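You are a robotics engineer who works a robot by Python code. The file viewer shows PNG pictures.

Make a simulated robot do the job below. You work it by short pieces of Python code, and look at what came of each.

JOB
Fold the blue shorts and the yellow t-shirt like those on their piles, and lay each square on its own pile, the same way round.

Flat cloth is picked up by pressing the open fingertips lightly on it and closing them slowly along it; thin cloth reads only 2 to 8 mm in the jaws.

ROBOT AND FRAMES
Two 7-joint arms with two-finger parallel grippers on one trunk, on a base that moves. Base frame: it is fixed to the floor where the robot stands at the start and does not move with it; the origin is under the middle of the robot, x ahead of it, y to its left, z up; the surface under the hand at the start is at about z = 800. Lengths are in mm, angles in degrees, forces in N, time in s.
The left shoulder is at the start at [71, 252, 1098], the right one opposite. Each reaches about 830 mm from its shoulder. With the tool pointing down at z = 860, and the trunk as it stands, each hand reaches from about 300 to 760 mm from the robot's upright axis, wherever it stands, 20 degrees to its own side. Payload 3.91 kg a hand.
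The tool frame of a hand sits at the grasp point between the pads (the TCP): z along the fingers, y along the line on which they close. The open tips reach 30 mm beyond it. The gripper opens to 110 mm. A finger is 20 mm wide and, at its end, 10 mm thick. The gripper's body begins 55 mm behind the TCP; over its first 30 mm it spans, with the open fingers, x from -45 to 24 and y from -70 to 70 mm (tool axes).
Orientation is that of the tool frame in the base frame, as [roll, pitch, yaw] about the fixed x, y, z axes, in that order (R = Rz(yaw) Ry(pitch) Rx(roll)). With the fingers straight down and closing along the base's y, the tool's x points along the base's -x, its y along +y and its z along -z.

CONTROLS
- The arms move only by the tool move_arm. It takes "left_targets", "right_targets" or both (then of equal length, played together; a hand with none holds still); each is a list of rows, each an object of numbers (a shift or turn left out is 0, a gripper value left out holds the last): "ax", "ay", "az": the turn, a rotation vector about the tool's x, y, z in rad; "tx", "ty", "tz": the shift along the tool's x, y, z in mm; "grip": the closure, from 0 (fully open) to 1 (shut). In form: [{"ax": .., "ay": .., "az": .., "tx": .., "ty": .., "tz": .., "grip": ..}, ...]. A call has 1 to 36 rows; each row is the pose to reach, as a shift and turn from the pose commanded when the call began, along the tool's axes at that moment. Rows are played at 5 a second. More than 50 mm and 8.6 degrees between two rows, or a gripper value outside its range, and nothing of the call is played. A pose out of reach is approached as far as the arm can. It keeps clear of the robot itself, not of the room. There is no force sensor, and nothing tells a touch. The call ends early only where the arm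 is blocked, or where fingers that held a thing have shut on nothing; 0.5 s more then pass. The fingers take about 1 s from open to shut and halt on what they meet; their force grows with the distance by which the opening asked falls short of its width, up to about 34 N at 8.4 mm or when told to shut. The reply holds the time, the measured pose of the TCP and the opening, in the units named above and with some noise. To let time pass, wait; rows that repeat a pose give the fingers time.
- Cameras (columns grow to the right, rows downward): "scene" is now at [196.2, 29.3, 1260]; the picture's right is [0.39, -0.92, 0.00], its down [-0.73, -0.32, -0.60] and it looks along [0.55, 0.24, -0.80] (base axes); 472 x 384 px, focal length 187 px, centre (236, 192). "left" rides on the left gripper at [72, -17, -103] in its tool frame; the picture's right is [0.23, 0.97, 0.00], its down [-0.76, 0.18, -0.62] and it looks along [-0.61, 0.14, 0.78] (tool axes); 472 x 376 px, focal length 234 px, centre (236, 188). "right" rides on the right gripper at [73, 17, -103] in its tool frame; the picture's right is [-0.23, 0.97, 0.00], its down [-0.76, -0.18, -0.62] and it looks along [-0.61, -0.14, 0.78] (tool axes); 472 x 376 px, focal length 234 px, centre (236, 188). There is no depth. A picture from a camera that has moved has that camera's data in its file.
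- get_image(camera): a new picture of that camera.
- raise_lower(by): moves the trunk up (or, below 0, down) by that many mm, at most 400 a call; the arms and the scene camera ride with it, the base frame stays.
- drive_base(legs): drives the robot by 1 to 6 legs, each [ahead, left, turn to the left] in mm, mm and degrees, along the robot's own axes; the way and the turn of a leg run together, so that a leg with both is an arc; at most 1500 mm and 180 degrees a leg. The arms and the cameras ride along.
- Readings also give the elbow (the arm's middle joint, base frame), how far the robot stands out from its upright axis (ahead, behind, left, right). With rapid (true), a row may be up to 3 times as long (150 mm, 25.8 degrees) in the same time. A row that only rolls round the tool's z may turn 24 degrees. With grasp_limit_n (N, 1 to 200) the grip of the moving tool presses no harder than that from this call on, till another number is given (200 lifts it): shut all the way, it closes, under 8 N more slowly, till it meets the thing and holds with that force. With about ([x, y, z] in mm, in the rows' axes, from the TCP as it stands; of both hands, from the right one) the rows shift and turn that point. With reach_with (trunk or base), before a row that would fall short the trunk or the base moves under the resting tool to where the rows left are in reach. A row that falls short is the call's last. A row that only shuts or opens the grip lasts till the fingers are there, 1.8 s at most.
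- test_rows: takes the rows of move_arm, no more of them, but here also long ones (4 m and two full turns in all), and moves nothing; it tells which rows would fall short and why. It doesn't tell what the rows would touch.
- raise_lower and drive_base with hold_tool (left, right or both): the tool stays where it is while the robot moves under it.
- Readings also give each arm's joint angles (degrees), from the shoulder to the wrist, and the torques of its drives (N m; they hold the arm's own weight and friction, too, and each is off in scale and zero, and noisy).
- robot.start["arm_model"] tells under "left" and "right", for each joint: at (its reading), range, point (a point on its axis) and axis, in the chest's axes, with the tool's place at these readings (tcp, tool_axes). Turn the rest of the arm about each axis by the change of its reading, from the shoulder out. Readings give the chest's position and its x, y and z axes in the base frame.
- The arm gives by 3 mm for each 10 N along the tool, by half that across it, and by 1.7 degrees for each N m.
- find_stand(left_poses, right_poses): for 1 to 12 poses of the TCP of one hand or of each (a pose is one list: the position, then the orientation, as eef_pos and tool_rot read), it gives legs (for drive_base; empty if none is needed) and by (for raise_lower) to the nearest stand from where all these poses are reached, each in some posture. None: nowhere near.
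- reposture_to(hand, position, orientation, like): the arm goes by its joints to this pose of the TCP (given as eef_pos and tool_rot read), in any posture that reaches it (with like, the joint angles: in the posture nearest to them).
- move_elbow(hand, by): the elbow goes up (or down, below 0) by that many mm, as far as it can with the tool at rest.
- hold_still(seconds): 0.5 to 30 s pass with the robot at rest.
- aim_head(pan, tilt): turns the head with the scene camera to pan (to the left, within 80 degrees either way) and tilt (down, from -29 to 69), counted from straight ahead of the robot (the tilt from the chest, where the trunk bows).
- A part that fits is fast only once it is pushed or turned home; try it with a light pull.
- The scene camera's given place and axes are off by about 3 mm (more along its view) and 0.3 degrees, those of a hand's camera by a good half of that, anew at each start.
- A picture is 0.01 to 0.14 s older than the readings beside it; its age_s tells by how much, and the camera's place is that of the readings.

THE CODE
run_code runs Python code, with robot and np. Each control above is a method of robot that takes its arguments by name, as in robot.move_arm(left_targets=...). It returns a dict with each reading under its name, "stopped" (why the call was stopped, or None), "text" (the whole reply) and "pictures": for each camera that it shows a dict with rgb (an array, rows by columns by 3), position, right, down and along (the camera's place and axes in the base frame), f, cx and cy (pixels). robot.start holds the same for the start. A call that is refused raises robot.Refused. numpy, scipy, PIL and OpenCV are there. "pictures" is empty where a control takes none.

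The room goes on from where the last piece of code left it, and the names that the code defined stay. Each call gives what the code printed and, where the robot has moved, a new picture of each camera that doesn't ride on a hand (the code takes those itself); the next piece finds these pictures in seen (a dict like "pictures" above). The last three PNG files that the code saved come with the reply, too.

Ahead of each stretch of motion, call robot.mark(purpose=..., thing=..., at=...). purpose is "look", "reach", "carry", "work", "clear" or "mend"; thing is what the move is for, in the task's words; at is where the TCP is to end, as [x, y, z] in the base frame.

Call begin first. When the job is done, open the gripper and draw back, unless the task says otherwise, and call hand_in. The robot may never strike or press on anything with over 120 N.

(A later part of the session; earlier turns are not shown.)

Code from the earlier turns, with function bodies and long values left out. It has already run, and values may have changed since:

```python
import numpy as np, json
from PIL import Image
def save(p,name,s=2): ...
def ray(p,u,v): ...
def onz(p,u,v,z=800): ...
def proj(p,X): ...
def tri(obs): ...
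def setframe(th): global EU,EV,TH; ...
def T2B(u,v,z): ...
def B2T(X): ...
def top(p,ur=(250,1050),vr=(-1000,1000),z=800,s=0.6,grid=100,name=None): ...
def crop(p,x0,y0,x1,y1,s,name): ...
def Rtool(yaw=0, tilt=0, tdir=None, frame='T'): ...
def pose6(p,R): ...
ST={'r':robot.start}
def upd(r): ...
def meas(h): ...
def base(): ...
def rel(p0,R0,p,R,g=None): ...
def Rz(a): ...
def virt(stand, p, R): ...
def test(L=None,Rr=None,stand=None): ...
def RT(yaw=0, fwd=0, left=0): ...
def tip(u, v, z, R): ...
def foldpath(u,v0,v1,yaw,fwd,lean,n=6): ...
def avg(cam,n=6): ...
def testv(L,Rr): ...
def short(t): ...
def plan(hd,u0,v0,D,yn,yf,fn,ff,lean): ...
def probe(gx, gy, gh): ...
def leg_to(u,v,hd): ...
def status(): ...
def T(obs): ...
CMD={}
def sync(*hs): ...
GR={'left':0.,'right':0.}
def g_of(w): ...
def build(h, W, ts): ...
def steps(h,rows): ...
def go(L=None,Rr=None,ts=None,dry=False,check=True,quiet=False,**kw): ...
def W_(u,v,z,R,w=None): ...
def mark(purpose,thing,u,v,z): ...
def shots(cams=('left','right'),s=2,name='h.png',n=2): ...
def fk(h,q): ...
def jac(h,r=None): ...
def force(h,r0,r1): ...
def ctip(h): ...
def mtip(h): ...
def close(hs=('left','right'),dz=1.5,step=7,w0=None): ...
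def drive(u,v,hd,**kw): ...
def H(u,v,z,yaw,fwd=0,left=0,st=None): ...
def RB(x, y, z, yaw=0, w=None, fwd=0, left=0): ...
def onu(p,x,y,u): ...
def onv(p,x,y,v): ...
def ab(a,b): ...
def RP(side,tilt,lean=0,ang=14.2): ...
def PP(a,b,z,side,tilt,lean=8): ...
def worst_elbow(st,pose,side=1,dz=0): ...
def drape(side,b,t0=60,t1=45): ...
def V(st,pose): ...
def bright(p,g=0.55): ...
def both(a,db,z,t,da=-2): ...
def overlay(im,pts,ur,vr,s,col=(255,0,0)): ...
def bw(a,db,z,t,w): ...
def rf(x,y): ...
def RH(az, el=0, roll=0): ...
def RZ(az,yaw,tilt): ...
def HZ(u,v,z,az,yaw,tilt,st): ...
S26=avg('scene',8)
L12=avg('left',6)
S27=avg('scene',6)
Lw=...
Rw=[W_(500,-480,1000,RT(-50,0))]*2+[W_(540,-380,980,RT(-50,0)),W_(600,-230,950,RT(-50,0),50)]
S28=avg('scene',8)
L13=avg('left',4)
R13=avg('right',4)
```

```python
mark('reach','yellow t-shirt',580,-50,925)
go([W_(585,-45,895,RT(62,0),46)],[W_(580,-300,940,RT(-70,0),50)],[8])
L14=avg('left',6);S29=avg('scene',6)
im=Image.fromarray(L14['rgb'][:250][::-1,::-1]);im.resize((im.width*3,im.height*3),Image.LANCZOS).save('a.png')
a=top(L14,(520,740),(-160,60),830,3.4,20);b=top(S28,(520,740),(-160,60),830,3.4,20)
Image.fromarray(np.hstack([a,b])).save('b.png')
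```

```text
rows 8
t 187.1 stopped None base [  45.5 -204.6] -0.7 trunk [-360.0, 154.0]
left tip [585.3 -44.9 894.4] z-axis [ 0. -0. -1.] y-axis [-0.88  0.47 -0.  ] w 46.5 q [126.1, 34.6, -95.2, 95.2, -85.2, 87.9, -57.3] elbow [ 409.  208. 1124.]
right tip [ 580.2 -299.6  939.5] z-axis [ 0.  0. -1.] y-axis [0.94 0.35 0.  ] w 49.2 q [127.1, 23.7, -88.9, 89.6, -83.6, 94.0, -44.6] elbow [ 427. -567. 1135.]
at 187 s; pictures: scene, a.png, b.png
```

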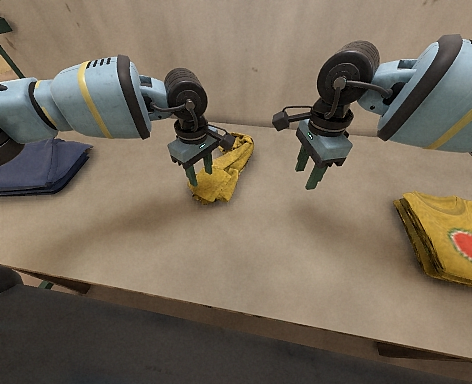

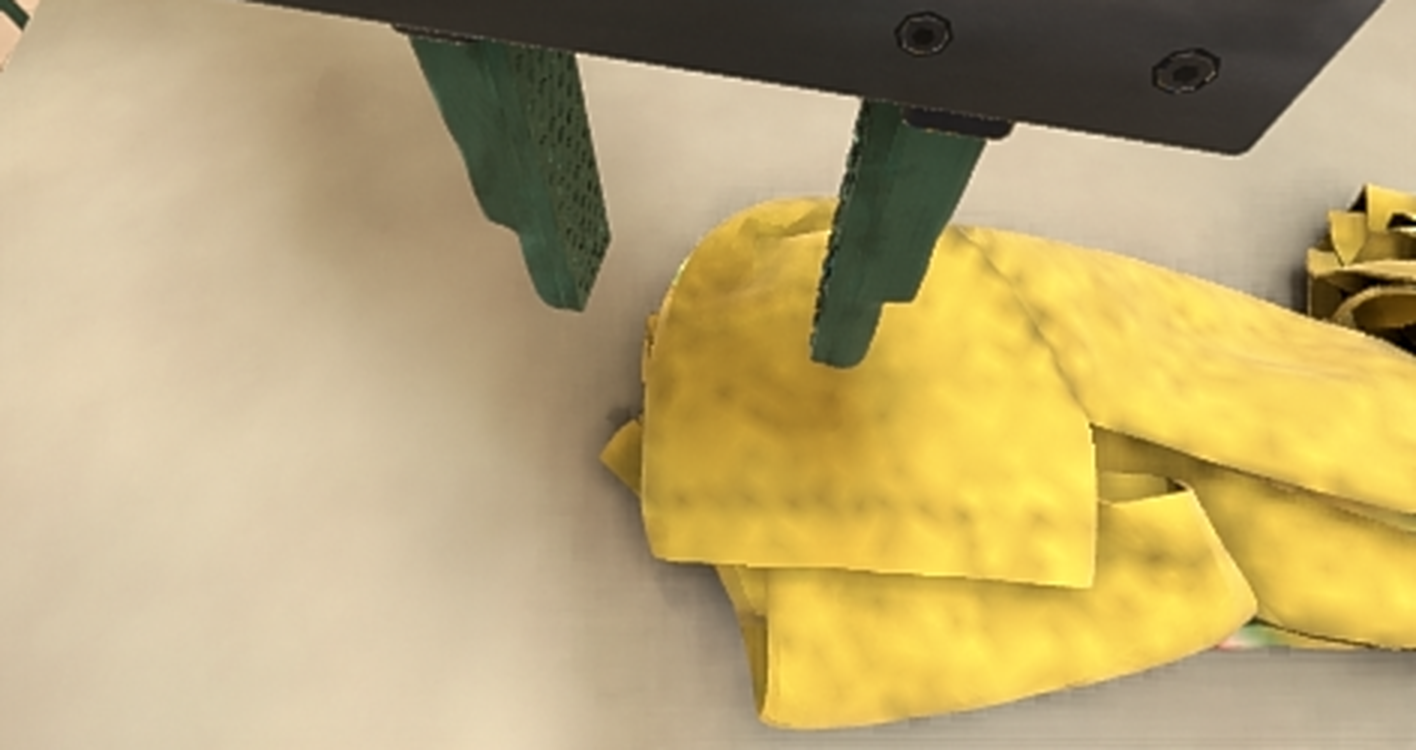

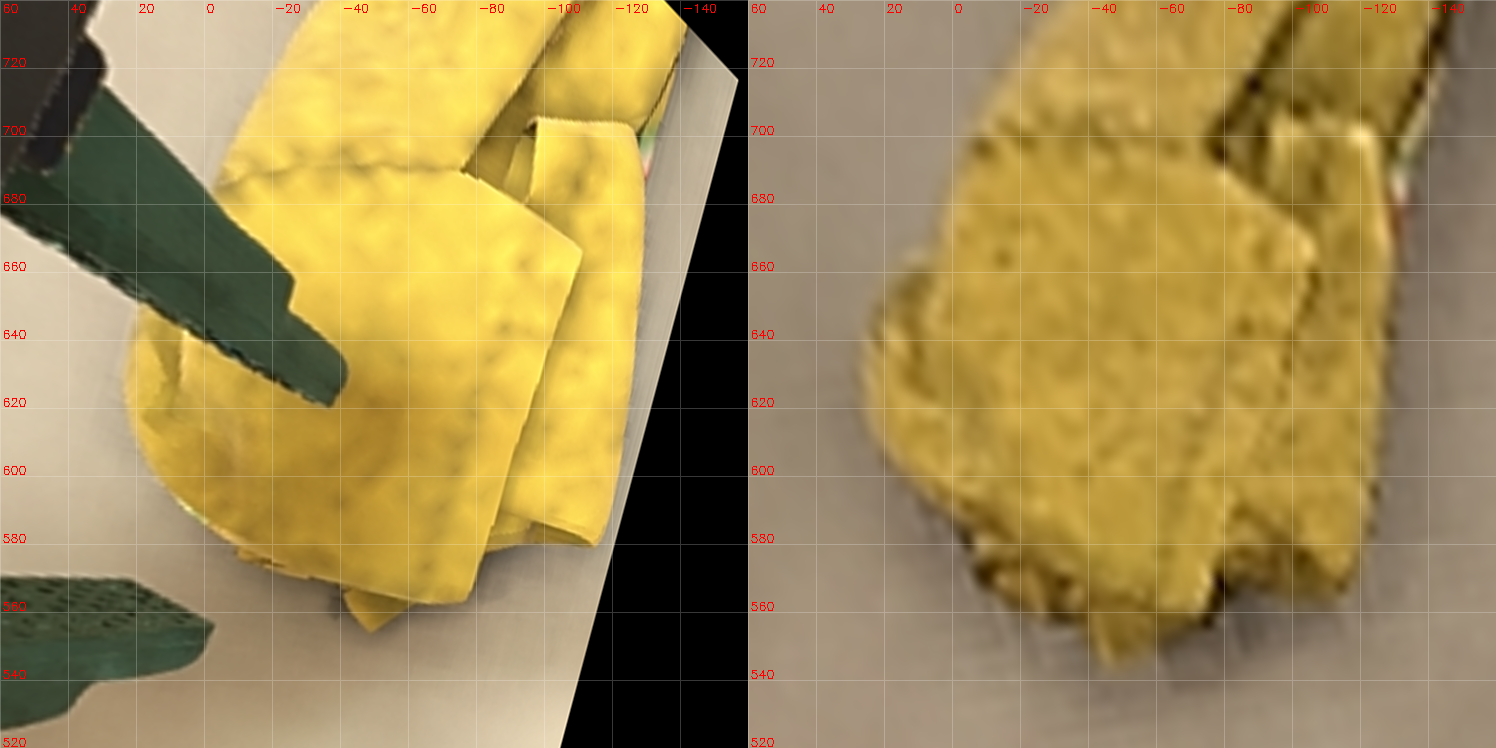

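```python
Rs=RT(78,0)
go([W_(574,-62,850,Rs,42),W_(573,-62,821,Rs,42)],None,[3,6],quiet=True)
a=avg('left',2)
go([W_(571,-62,821,Rs,26),W_(569,-62,823,Rs,0),W_(569,-62,824,Rs,0)],None,[1,3,5])
mark('work','yellow t-shirt',570,-40,910)
go([W_(569,-55,870,Rs)],None,[4])
b=avg('left',2)
Image.fromarray(np.hstack([a['rgb'],b['rgb']])).resize((1510,602),Image.LANCZOS).save('b.png')
crop(avg('scene',4),150,110,290,230,7,'a.png')
```

```text
rows 5
t 190.9 stopped None base [  45.5 -204.6] -0.7 trunk [-360.0, 154.0]
left tip [569.3 -62.2 824.1] z-axis [ 0.  0. -1.] y-axis [-0.98  0.21 -0.  ] w 2.8 q [119.6, 33.0, -98.1, 97.6, -91.7, 81.9, -36.6] elbow [ 415.  200. 1089.]
right tip [ 580.1 -299.6  939.6] z-axis [ 0.  0. -1.] y-axis [0.94 0.35 0.  ] w 49.2 q [127.1, 23.7, -88.9, 89.6, -83.6, 94.0, -44.6] elbow [ 427. -567. 1135.]
rows 4
t 192.3 stopped None base [  45.5 -204.6] -0.7 trunk [-360.0, 154.0]
left tip [569.  -55.4 869.6] z-axis [ 0.  0. -1.] y-axis [-0.98  0.21 -0.  ] w 1.4 q [123.8, 34.5, -96.4, 98.8, -87.6, 85.4, -37.4] elbow [ 410.  208. 1113.]
right tip [ 580.1 -299.7  939.4] z-axis [ 0.  0. -1.] y-axis [0.94 0.35 0.  ] w 49.2 q [126.9, 23.7, -89.0, 89.6, -83.6, 93.8, -44.6] elbow [ 427. -567. 1136.]
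at 195 s; pictures: scene, b.png, a.png
```

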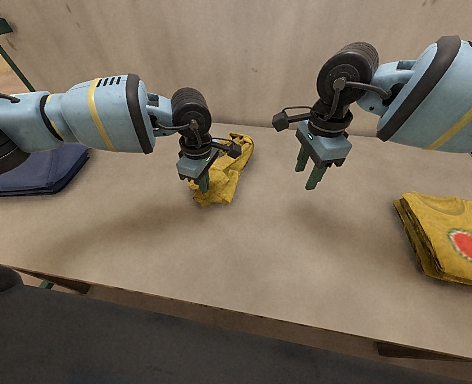

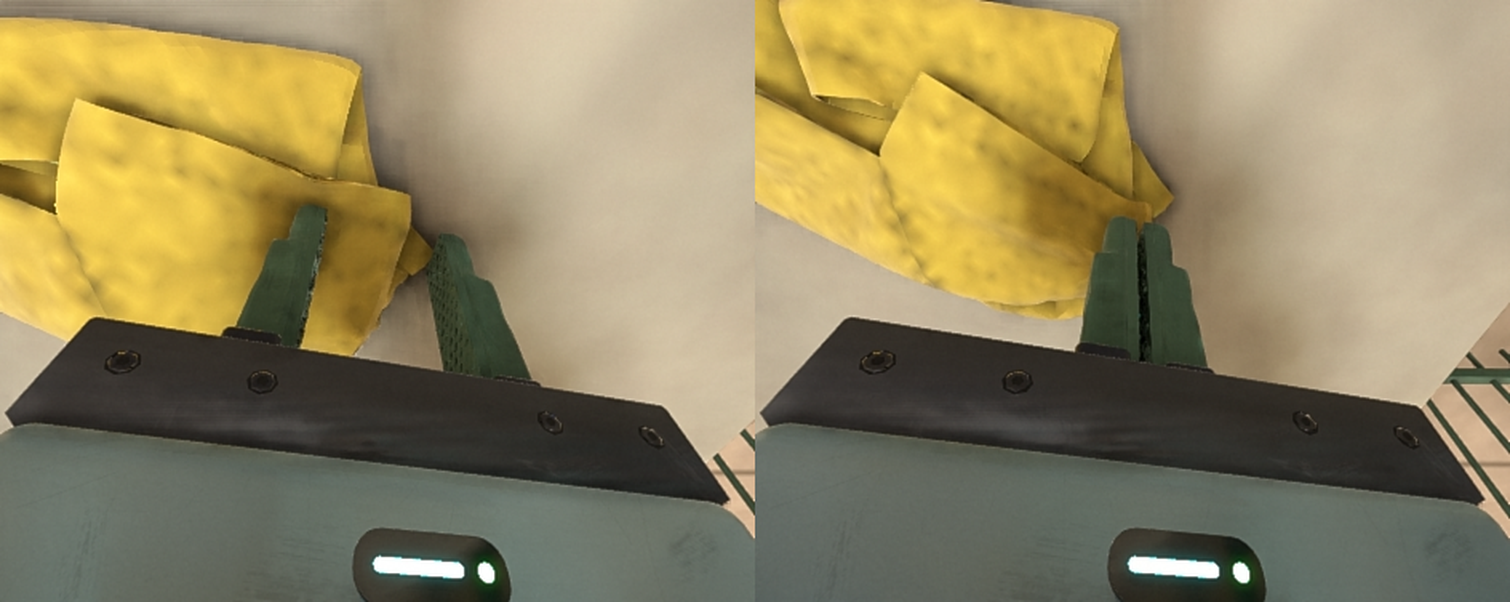

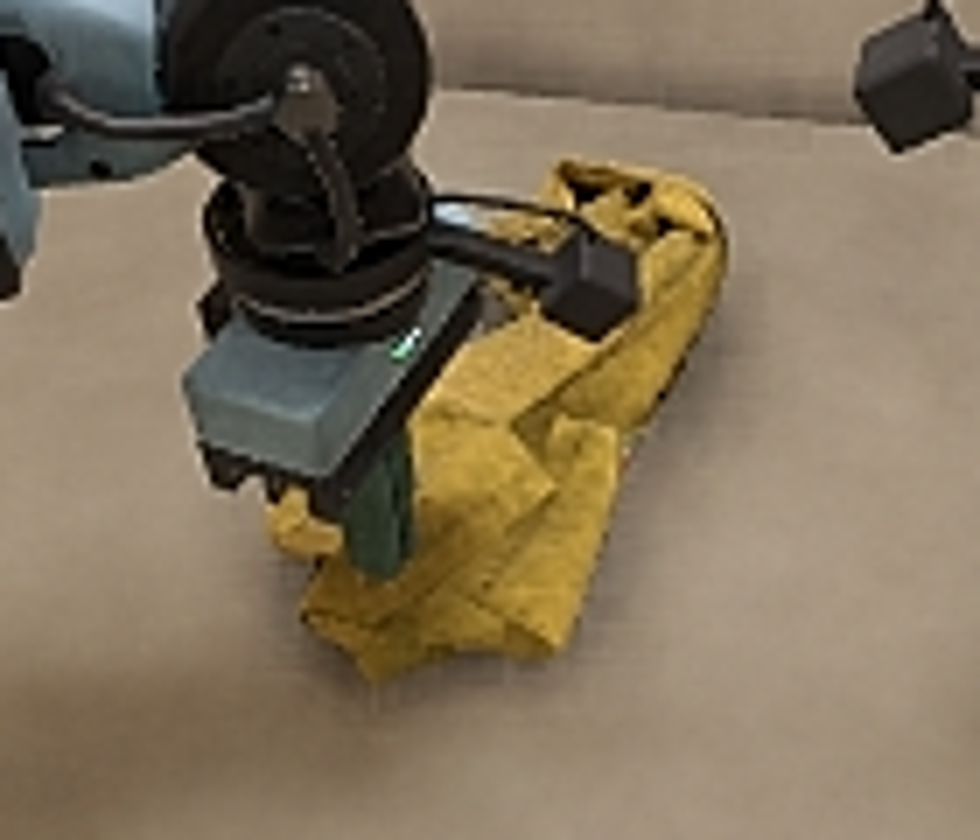

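```python
mark('work','yellow t-shirt',560,200,870)
go([W_(565,20,925,Rs),W_(560,120,905,RT(80,0,-10)),W_(558,200,840,RT(85,0,-20))],None,[5,10,15])
S30=avg('scene',6);L15=avg('left',3)
crop(S30,110,100,310,240,6,'a.png');save(L15,'b.png')
```

```text
!! time_s: 198.3
left_eef_pos: [472.3, 364.2, 867.3]
left_tool_rot: [-178.0, -19.9, -78.2]
left_grip_width: 0.0
left_joint angles: [114.5, 70.5, -91.2, 89.4, -72.6, 77.1, -78.6]
left_joint torques: [13.4, 1.68, 8.14, -0.06, 0.3, -0.15, 0.03]
left_elbow: [146.0, 410.0, 1081.0]
right_eef_pos: [642.5, -117.0, 969.5]
right_tool_rot: [180.0, 0.0, 127.3]
right_grip_width: 49.2
right_joint angles: [127.1, 23.7, -88.9, 89.6, -83.5, 94.0, -44.6]
right_joint torques: [21.01, -0.66, 6.44, -1.69, 0.07, -0.18, 0.2]
right_elbow: [574.1, -417.0, 1134.9]
left joints allow a turn about the tool's z of: [90.0, -250.0]
trunk travel left (down, up): [-360.0, 155.0]
robot x, y, heading: [103.3, -182.4, 16.3]
stands out: [600.0, 300.0, 620.0, 430.0]
chest position: [154.3, -167.3, 1105.7]
chest axes: [[0.8297, 0.2454, -0.5013], [-0.2836, 0.9589, 0.0], [0.4808, 0.1422, 0.8653]]
head pan, tilt: [10.1, 50.0]
stopped in row 15 (left hand): the held thing left the tool; the commanded pose is now the measured one
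rows 15
t 198.3 stopped stopped in row 15 (left hand): the held thing left the tool; the commanded pose is now the measured one base [  45.5 -204.6] -0.7 trunk [-360.0, 155.0]
left tip [558.3 199.9 839.1] z-axis [ 0.   -0.34 -0.94] y-axis [-1.    0.08 -0.03] w 0.0 q [114.5, 70.5, -91.2, 89.4, -72.6, 77.1, -78.6] elbow [ 259.  349. 1081.]
right tip [ 580.2 -299.7  939.5] z-axis [ 0.  0. -1.] y-axis [0.94 0.35 0.  ] w 49.2 q [127.1, 23.7, -88.9, 89.6, -83.5, 94.0, -44.6] elbow [ 427. -567. 1135.]
at 199 s; pictures: scene, a.png, b.png
```

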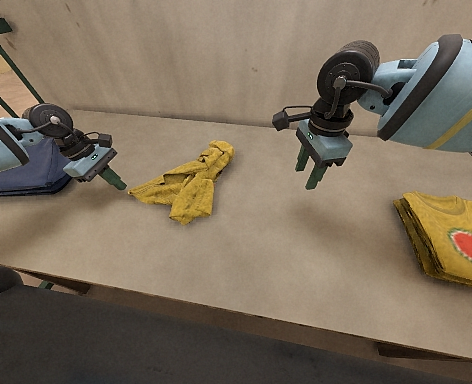

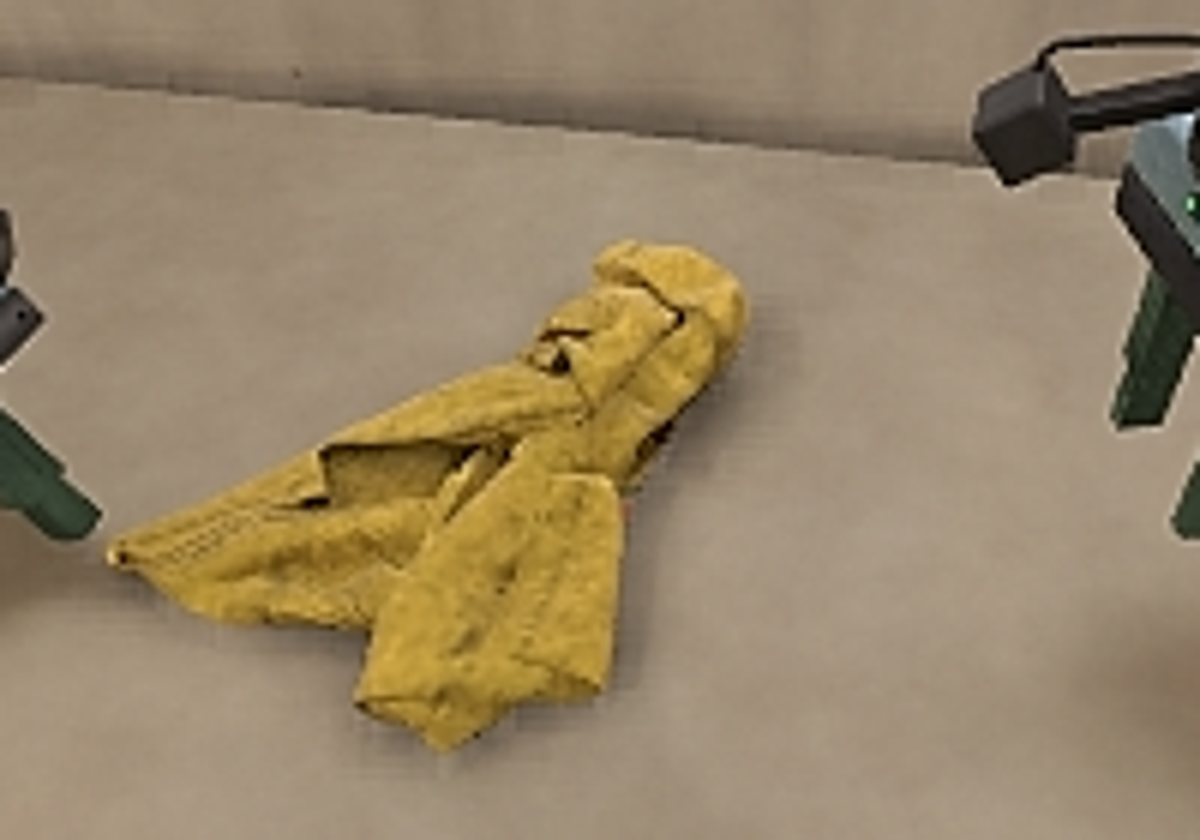

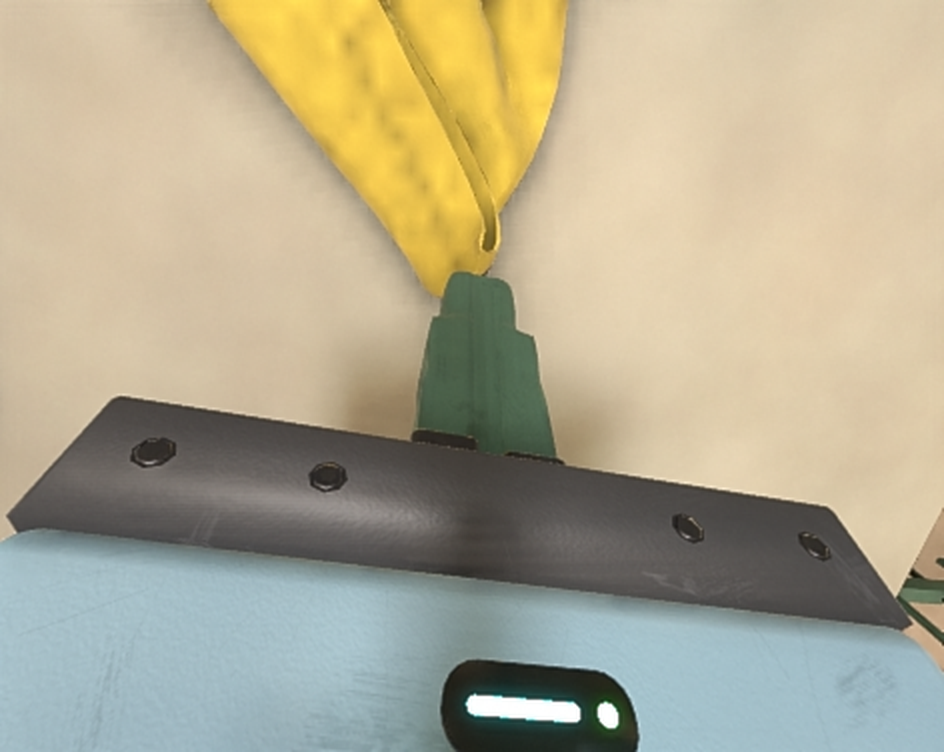

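```python
GR['left']=1.
top(S30,(400,950),(-250,300),815,1.8,50,name='c.png')
mark('reach','yellow t-shirt',530,-50,960)
go(None,[W_(530,-50,930,RT(-30,0),50)],[9])
R14=avg('right',6);S31=avg('scene',4)
im=Image.fromarray(R14['rgb'][:250][::-1,::-1]);im.resize((im.width*3,im.height*3),Image.LANCZOS).save('a.png')
a=top(R14,(430,700),(-150,120),820,2.8,20);b=top(S30,(430,700),(-150,120),820,2.8,20)
Image.fromarray(np.hstack([a,b])).save('b.png')
```

```text
rows 9 TEST: right hand would fall short: row 9 (row 9: the arm would meet the robot's body; short by 9.0 mm and 2.0 degrees; the last pose is in reach with the trunk moved by 50.0 mm; with reach_with the robot looks for a place from which the rows are in reach)
Traceback (most recent call last):
  File "code71", line 4, in <module>
    go(None,[W_(530,-50,930,RT(-30,0),50)],[9])
    ~~^^^^^^^^^^^^^^^^^^^^^^^^^^^^^^^^^^^^^^^^^
  File "code15", line 51, in go
    if not dry: raise RuntimeError('not played')
                ^^^^^^^^^^^^^^^^^^^^^^^^^^^^^^^^
RuntimeError: not played
at 199 s; pictures: scene, c.png
```

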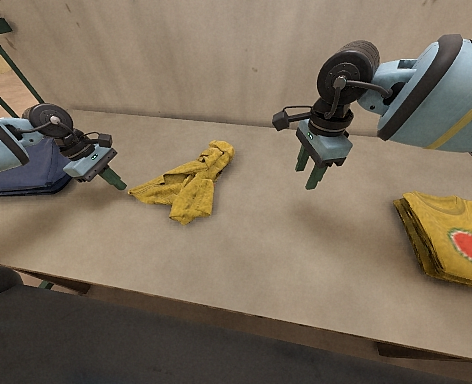

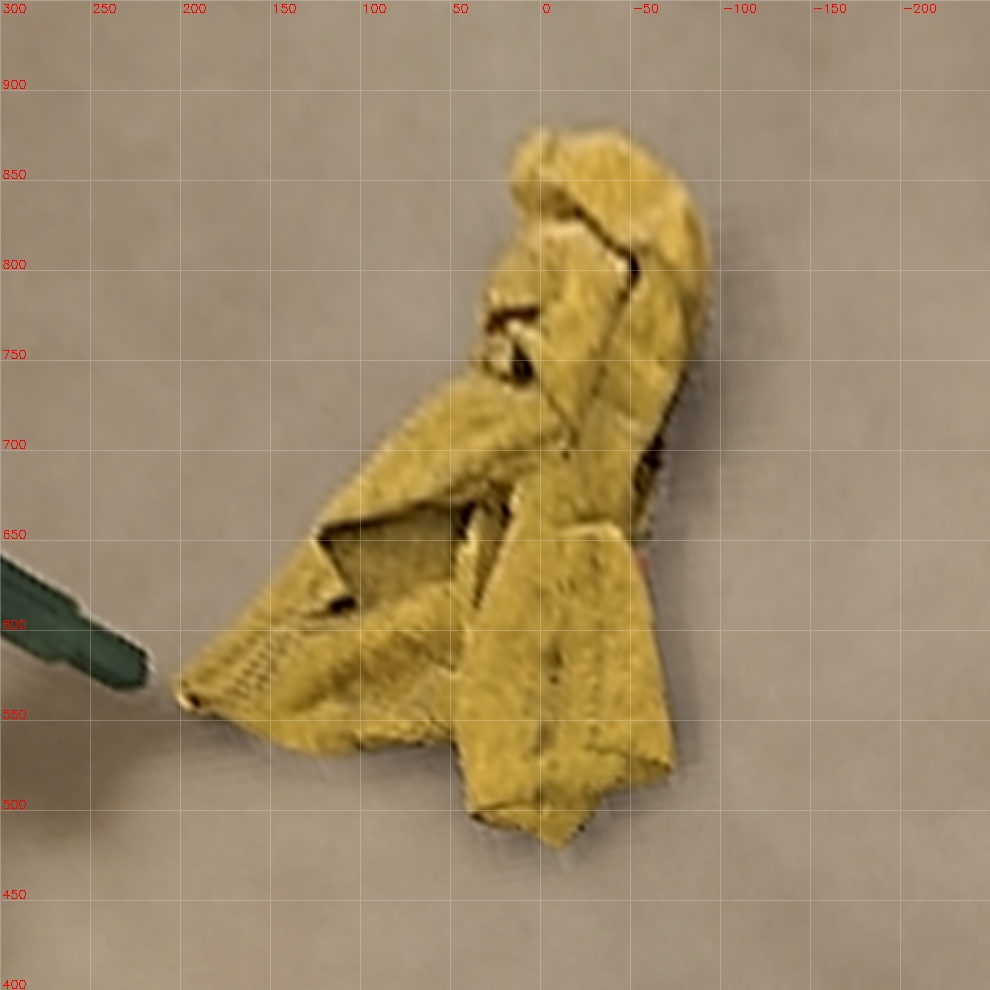

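```python
mark('reach','yellow t-shirt',540,-60,960)
go([W_(550,170,900,RT(70,0,-10),30),RB(470,260,930,45,50)],[W_(560,-290,935,RT(-55,0),50),RB(450,-80,930,-30,50)],[3,8])
L16=avg('left',4)
drive(85,15,0)
r=upd(robot.aim_head(pan=0,tilt=52))
R14=avg('right',6);S31=avg('scene',6)
im=Image.fromarray(R14['rgb'][:250][::-1,::-1]);im.resize((im.width*3,im.height*3),Image.LANCZOS).save('a.png')
a=top(R14,(430,700),(-150,120),820,2.8,20);b=top(S31,(430,700),(-150,120),820,2.8,20)
Image.fromarray(np.hstack([a,b])).save('b.png')
im=Image.fromarray(L16['rgb'][:250][::-1,::-1]);im.resize((im.width*3,im.height*3),Image.LANCZOS).save('c.png')
```

```text
rows 8
t 200.7 stopped None base [  45.5 -204.5] -0.7 trunk [-360.0, 155.0]
left tip [517.9  50.2 930.2] z-axis [ 0.  0. -1.] y-axis [-0.7   0.72  0.  ] w 50.1 q [127.8, 54.4, -89.9, 113.1, -83.5, 94.3, -76.3] elbow [ 337.  298. 1125.]
right tip [ 494.3 -290.1  929.9] z-axis [ 0. -0. -1.] y-axis [ 0.51  0.86 -0.  ] w 49.2 q [125.9, 27.7, -87.3, 109.4, -83.5, 93.6, -68.2] elbow [ 419. -588. 1128.]
t 203.1 stopped None base [81.  13.7] 0.2 trunk [-360.0, 155.0]
left tip [552.6 277.9 929.7] z-axis [ 0.  0. -1.] y-axis [-0.71  0.7   0.  ] w 50.1 q [127.7, 54.3, -89.9, 113.0, -83.5, 94.2, -76.3] elbow [ 368.  522. 1125.]
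right tip [534.2 -62.5 930. ] z-axis [ 0.   -0.01 -1.  ] y-axis [ 0.49  0.87 -0.  ] w 49.2 q [125.9, 27.7, -87.3, 109.4, -83.4, 93.6, -68.1] elbow [ 463. -362. 1128.]
at 204 s; pictures: scene, a.png, b.png, c.png
```

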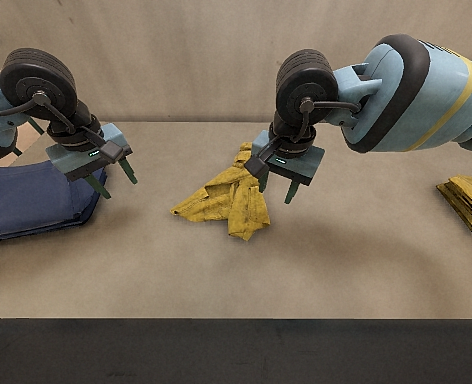

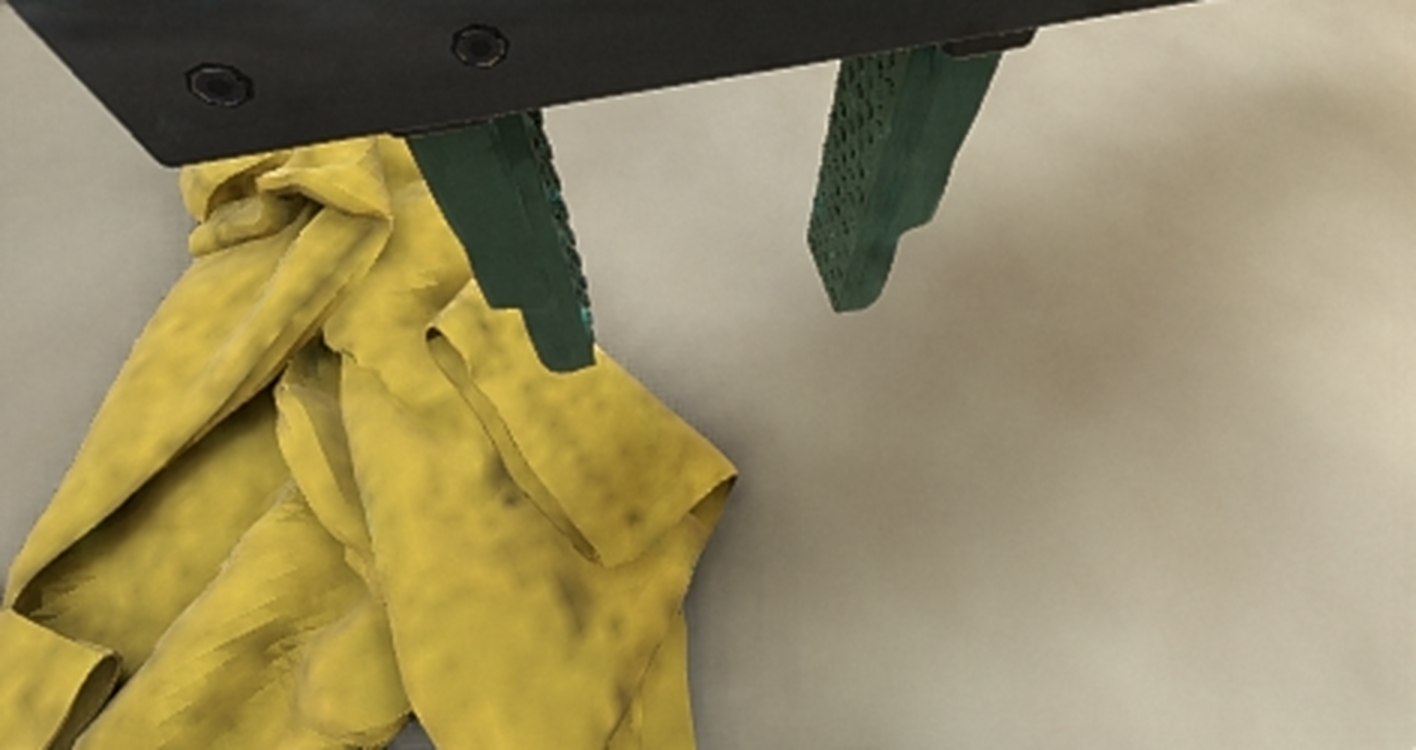

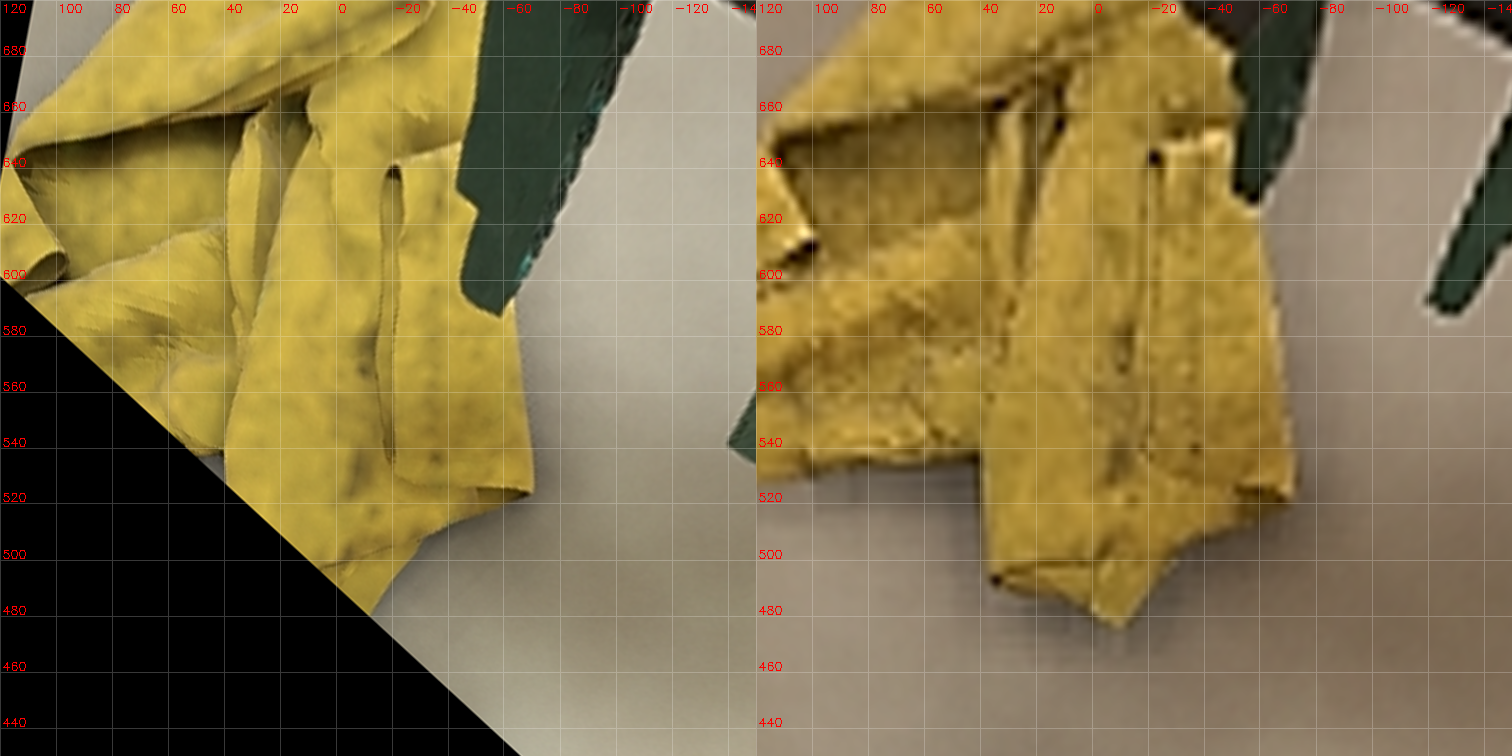

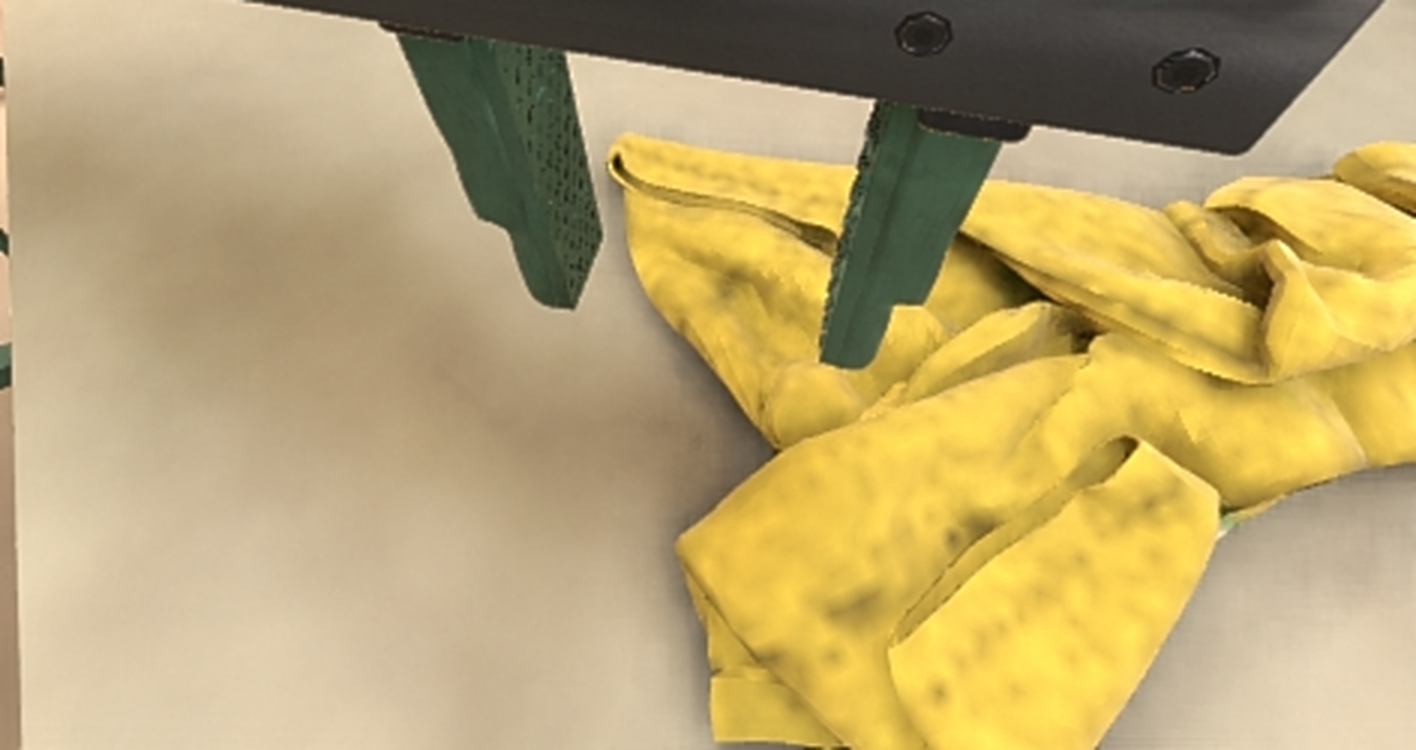

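```python
def settle(hs,target=2.5,step=3,nmax=4):
    # lowers each hand until it gives by about target mm
    for i in range(nmax):
        e={h:(mtip(h)-ctip(h))[2] for h in hs}
        print({h:(round(ctip(h)[2],1),round(e[h],1)) for h in hs})
        dz={h:(0 if e[h]>target-.8 else (step if e[h]<1.0 else target-e[h]+.3)) for h in hs}
        if not any(dz.values()): return
        W={h:[(CMD[h][0]-np.array([0,0,dz[h]]),CMD[h][1],None)] for h in hs}
        go(W.get('left'),W.get('right'),[1],quiet=True,check=False)
mark('reach','yellow t-shirt',537,-53,832)
Rl=RT(95,0,-5);Rr0=RT(-90,0,5)
go([W_(568,180,860,Rl,58),W_(570,172,815,Rl,58),W_(570,172,802,Rl,58)],[W_(536,-54,860,Rr0,50),W_(537,-53,815,Rr0,50),W_(537,-53,802,Rr0,50)],[8,11,13],quiet=True)
settle(('left','right'),2.0)
a=shots(s=1.6,name='a.png')
close(dz=0.5,step=16)
shots(s=1.6);
```

```text
{'left': (np.float64(802.0), np.float64(2.3)), 'right': (np.float64(802.0), np.float64(2.0))}
t 210.5 stopped None base [81.7 15. ] 0.1 trunk [-360.0, 155.0]
left tip [570.4 170.2 804.1] z-axis [ 0.   -0.09 -1.  ] y-axis [-1.   -0.08  0.01] w 4.8 q [115.1, 39.8, -96.2, 106.7, -94.5, 77.2, -18.3] elbow [ 425.  459. 1068.]
right tip [536.8 -54.1 804.2] z-axis [-0.    0.09 -1.  ] y-axis [ 1.  0. -0.] w 5.1 q [113.7, 29.1, -95.1, 108.8, -97.0, 79.0, -9.6] elbow [ 460. -371. 1059.]
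at 211 s; pictures: scene, a.png, h.png
```

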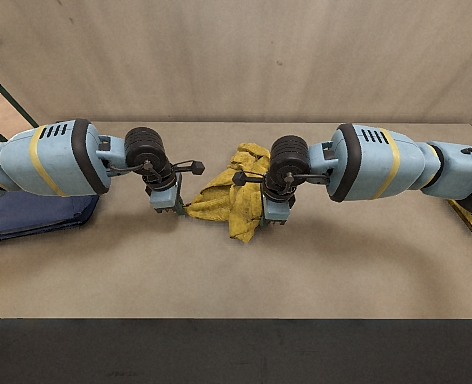

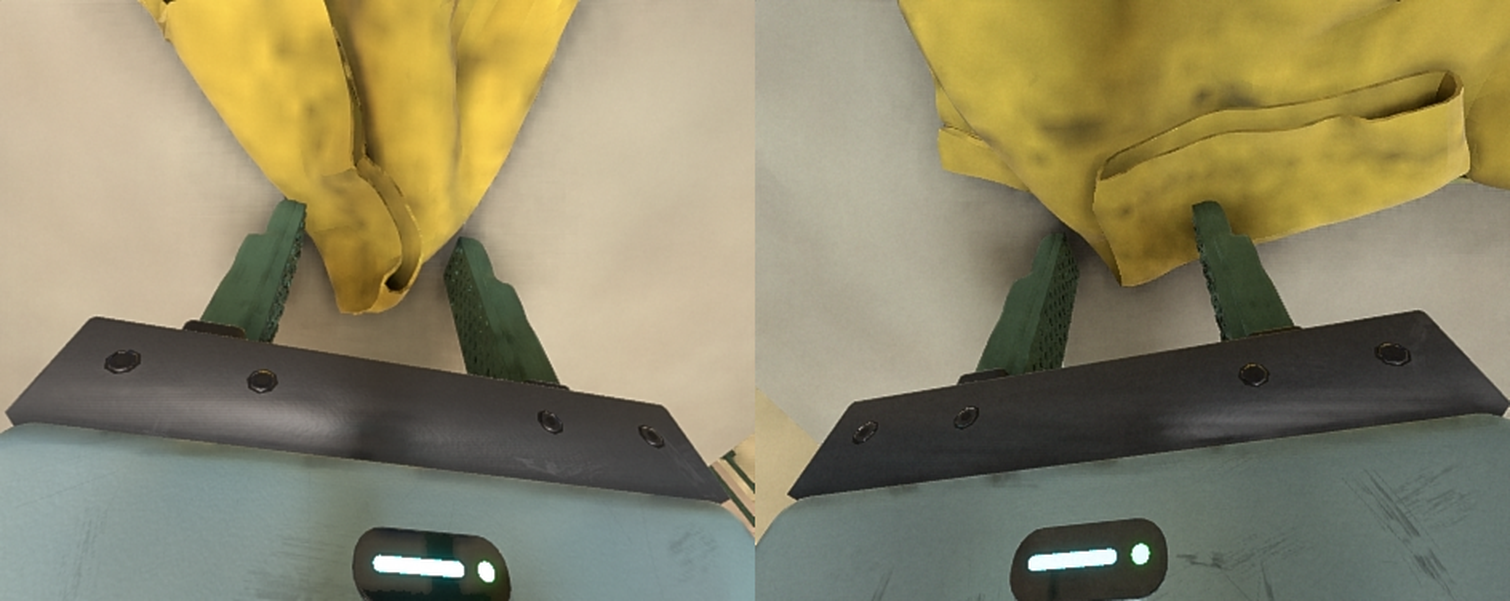

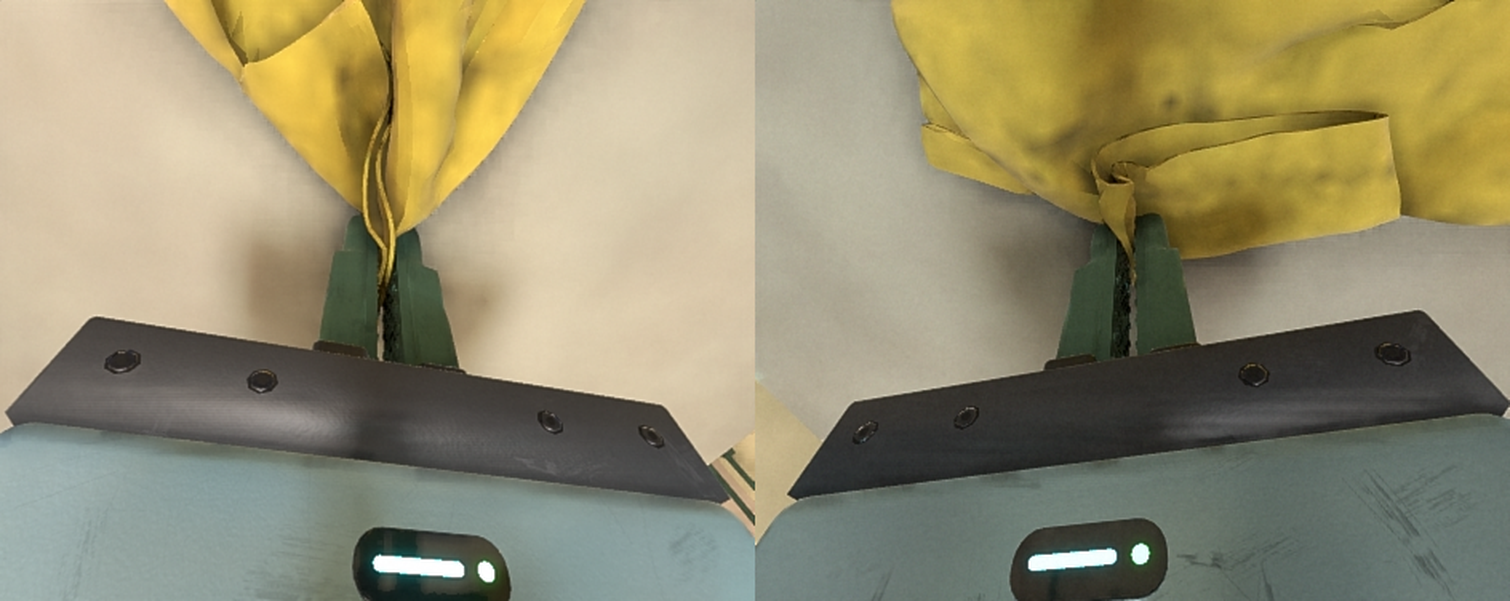

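```python
mark('work','yellow t-shirt',640,-160,1370)
def sp(u,z,half,lean,vc=15,fwd=0,w=None): return W_(u,vc+half,z,RT(90,fwd,-lean),w),W_(u,vc-half,z,RT(-90,fwd,lean),w)
def gosp(pts,ts,**kw): return go([p[0] for p in pts],[p[1] for p in pts],ts,**kw)
gosp([sp(570,900,140,15,45),sp(620,1130,165,40,25,5),sp(660,1350,170,62,15,10)],[5,12,19])
r=upd(robot.aim_head(pan=0,tilt=25))
S32=avg('scene',2);save(S32,'a.png')
```

```text
rows 19
t 215.0 stopped None base [81.8 14.9] 0.1 trunk [-360.0, 155.0]
left tip [ 659.9  183.  1350.3] z-axis [ 0.17 -0.87 -0.47] y-axis [-0.99 -0.15 -0.08] w 4.8 q [145.5, 32.8, -62.0, 52.8, -49.8, 90.0, -40.7] elbow [ 411.  426. 1234.]
right tip [ 660.1 -156.3 1349.9] z-axis [ 0.17  0.87 -0.46] y-axis [ 0.99 -0.15  0.08] w 4.8 q [143.9, 33.8, -58.3, 54.1, -52.3, 91.0, -39.4] elbow [ 417. -399. 1227.]
at 216 s; pictures: scene, a.png
```

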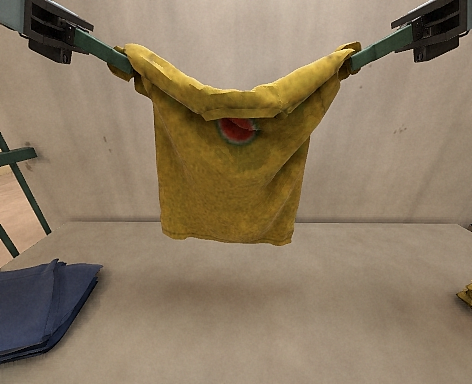

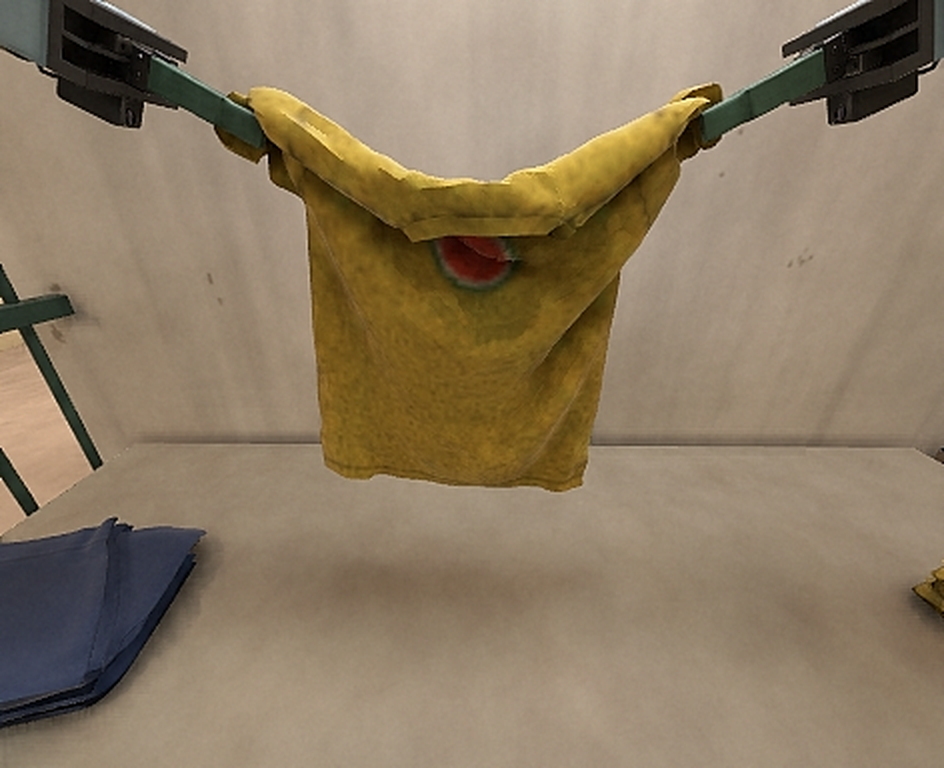

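```python
r0=ST['r']
r=gosp([sp(660,1330,195,62,15,10)],[5],quiet=True)
print([(h,(mtip(h)-ctip(h)).round(1),force(h,r0,r).round(1),r[h+'_grip_width']) for h in ('left','right')])
S32=avg('scene',2);save(S32,'a.png')
shots(s=1.6);
```

```text
[('left', array([ 0.1, -0.7,  0.7]), array([ 0.2,  1.1, -0.2]), 4.8), ('right', array([-0. , -1.3, -0.6]), array([-0.4, -0.1, -0.3]), 4.8)]
at 219 s; pictures: scene, a.png, h.png
```

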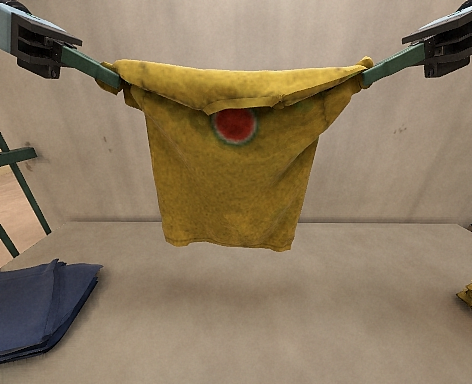

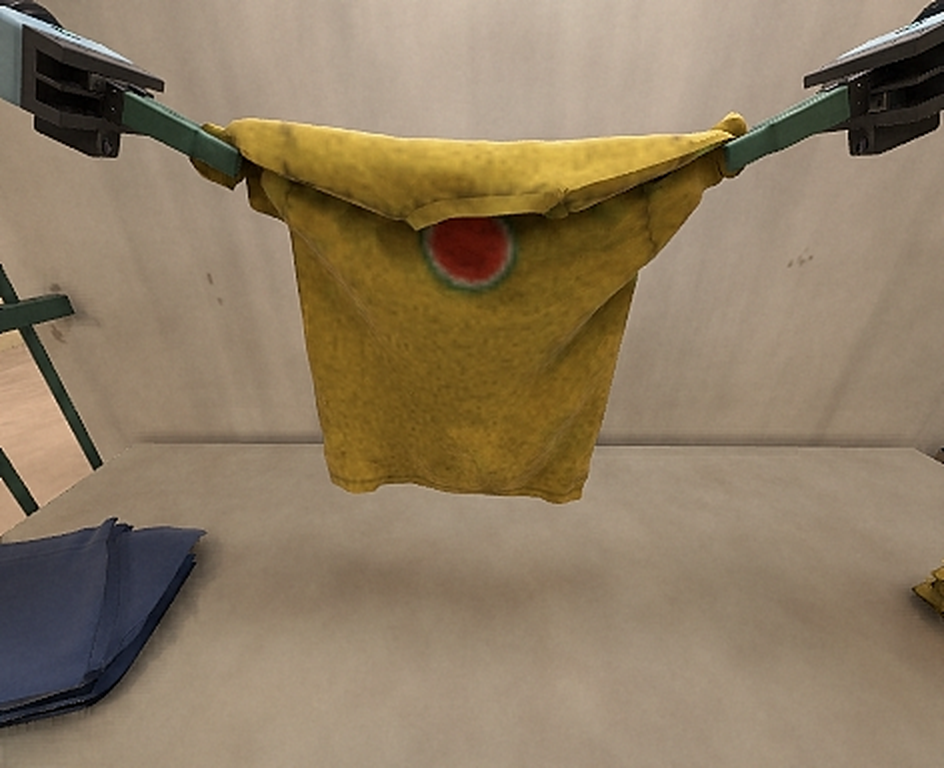

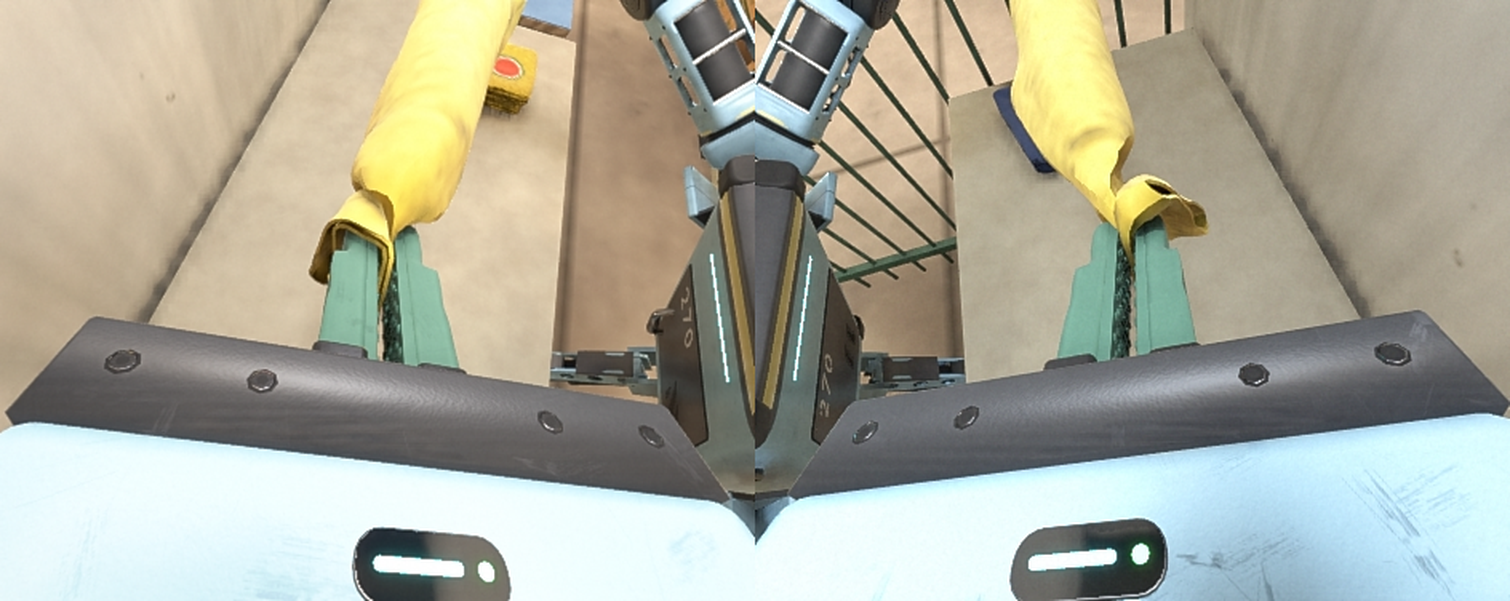

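```python
mark('work','yellow t-shirt',455,-300,895)
drive(75,-100,0)
VC=float((mtip('left')[1]+mtip('right')[1])/2);print(VC)
def sq(u,z,half,lean,toe=0,fwd=0,w=None):
    return W_(u,VC+half,z,Rz(np.radians(toe))@RT(90,fwd,-lean),w),W_(u,VC-half,z,Rz(np.radians(-toe))@RT(-90,fwd,lean),w)
pts=[sq(780,1260,195,62,30,10),sq(850,1185,195,62,42,10),sq(835,1145,195,62,40,10),sq(760,1085,195,60,25,8),sq(620,975,196,52,5,3),sq(510,900,197,45,0,0),sq(445,878,197,40,0,0)]
gosp(pts,[6,11,14,18,24,29,33])
r=upd(robot.aim_head(pan=0,tilt=52))
S33=avg('scene',4);save(S33,'a.png')
shots(s=1.6);
```

```text
t 221.4 stopped None base [ 75.7 -98.1] 0.7 trunk [-360.0, 155.0]
left tip [ 653.8   99.  1330.3] z-axis [ 0.17 -0.87 -0.47] y-axis [-0.99 -0.15 -0.08] w 4.8 q [142.9, 36.8, -61.2, 55.8, -49.4, 90.5, -42.3] elbow [ 400.  337. 1218.]
right tip [ 653.5 -291.2 1329.4] z-axis [ 0.17  0.87 -0.46] y-axis [ 0.99 -0.15  0.08] w 4.8 q [141.1, 37.8, -57.6, 57.3, -51.7, 91.3, -40.8] elbow [ 405. -529. 1210.]
-96.081667640574
rows 33
t 228.5 stopped None base [ 75.7 -98.2] 0.7 trunk [-360.0, 155.0]
left tip [444.9 100.1 877.7] z-axis [ 0.   -0.64 -0.76] y-axis [-1. -0. -0.] w 4.8 q [98.6, 77.0, -76.9, 132.4, -72.4, 55.8, -43.9] elbow [ 242.  475. 1064.]
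right tip [ 444.8 -293.2  877.4] z-axis [ 0.    0.64 -0.77] y-axis [ 1. -0.  0.] w 4.4 q [94.5, 78.3, -72.6, 132.9, -72.4, 56.5, -44.1] elbow [ 242. -667. 1063.]
at 230 s; pictures: scene, a.png, h.png
```

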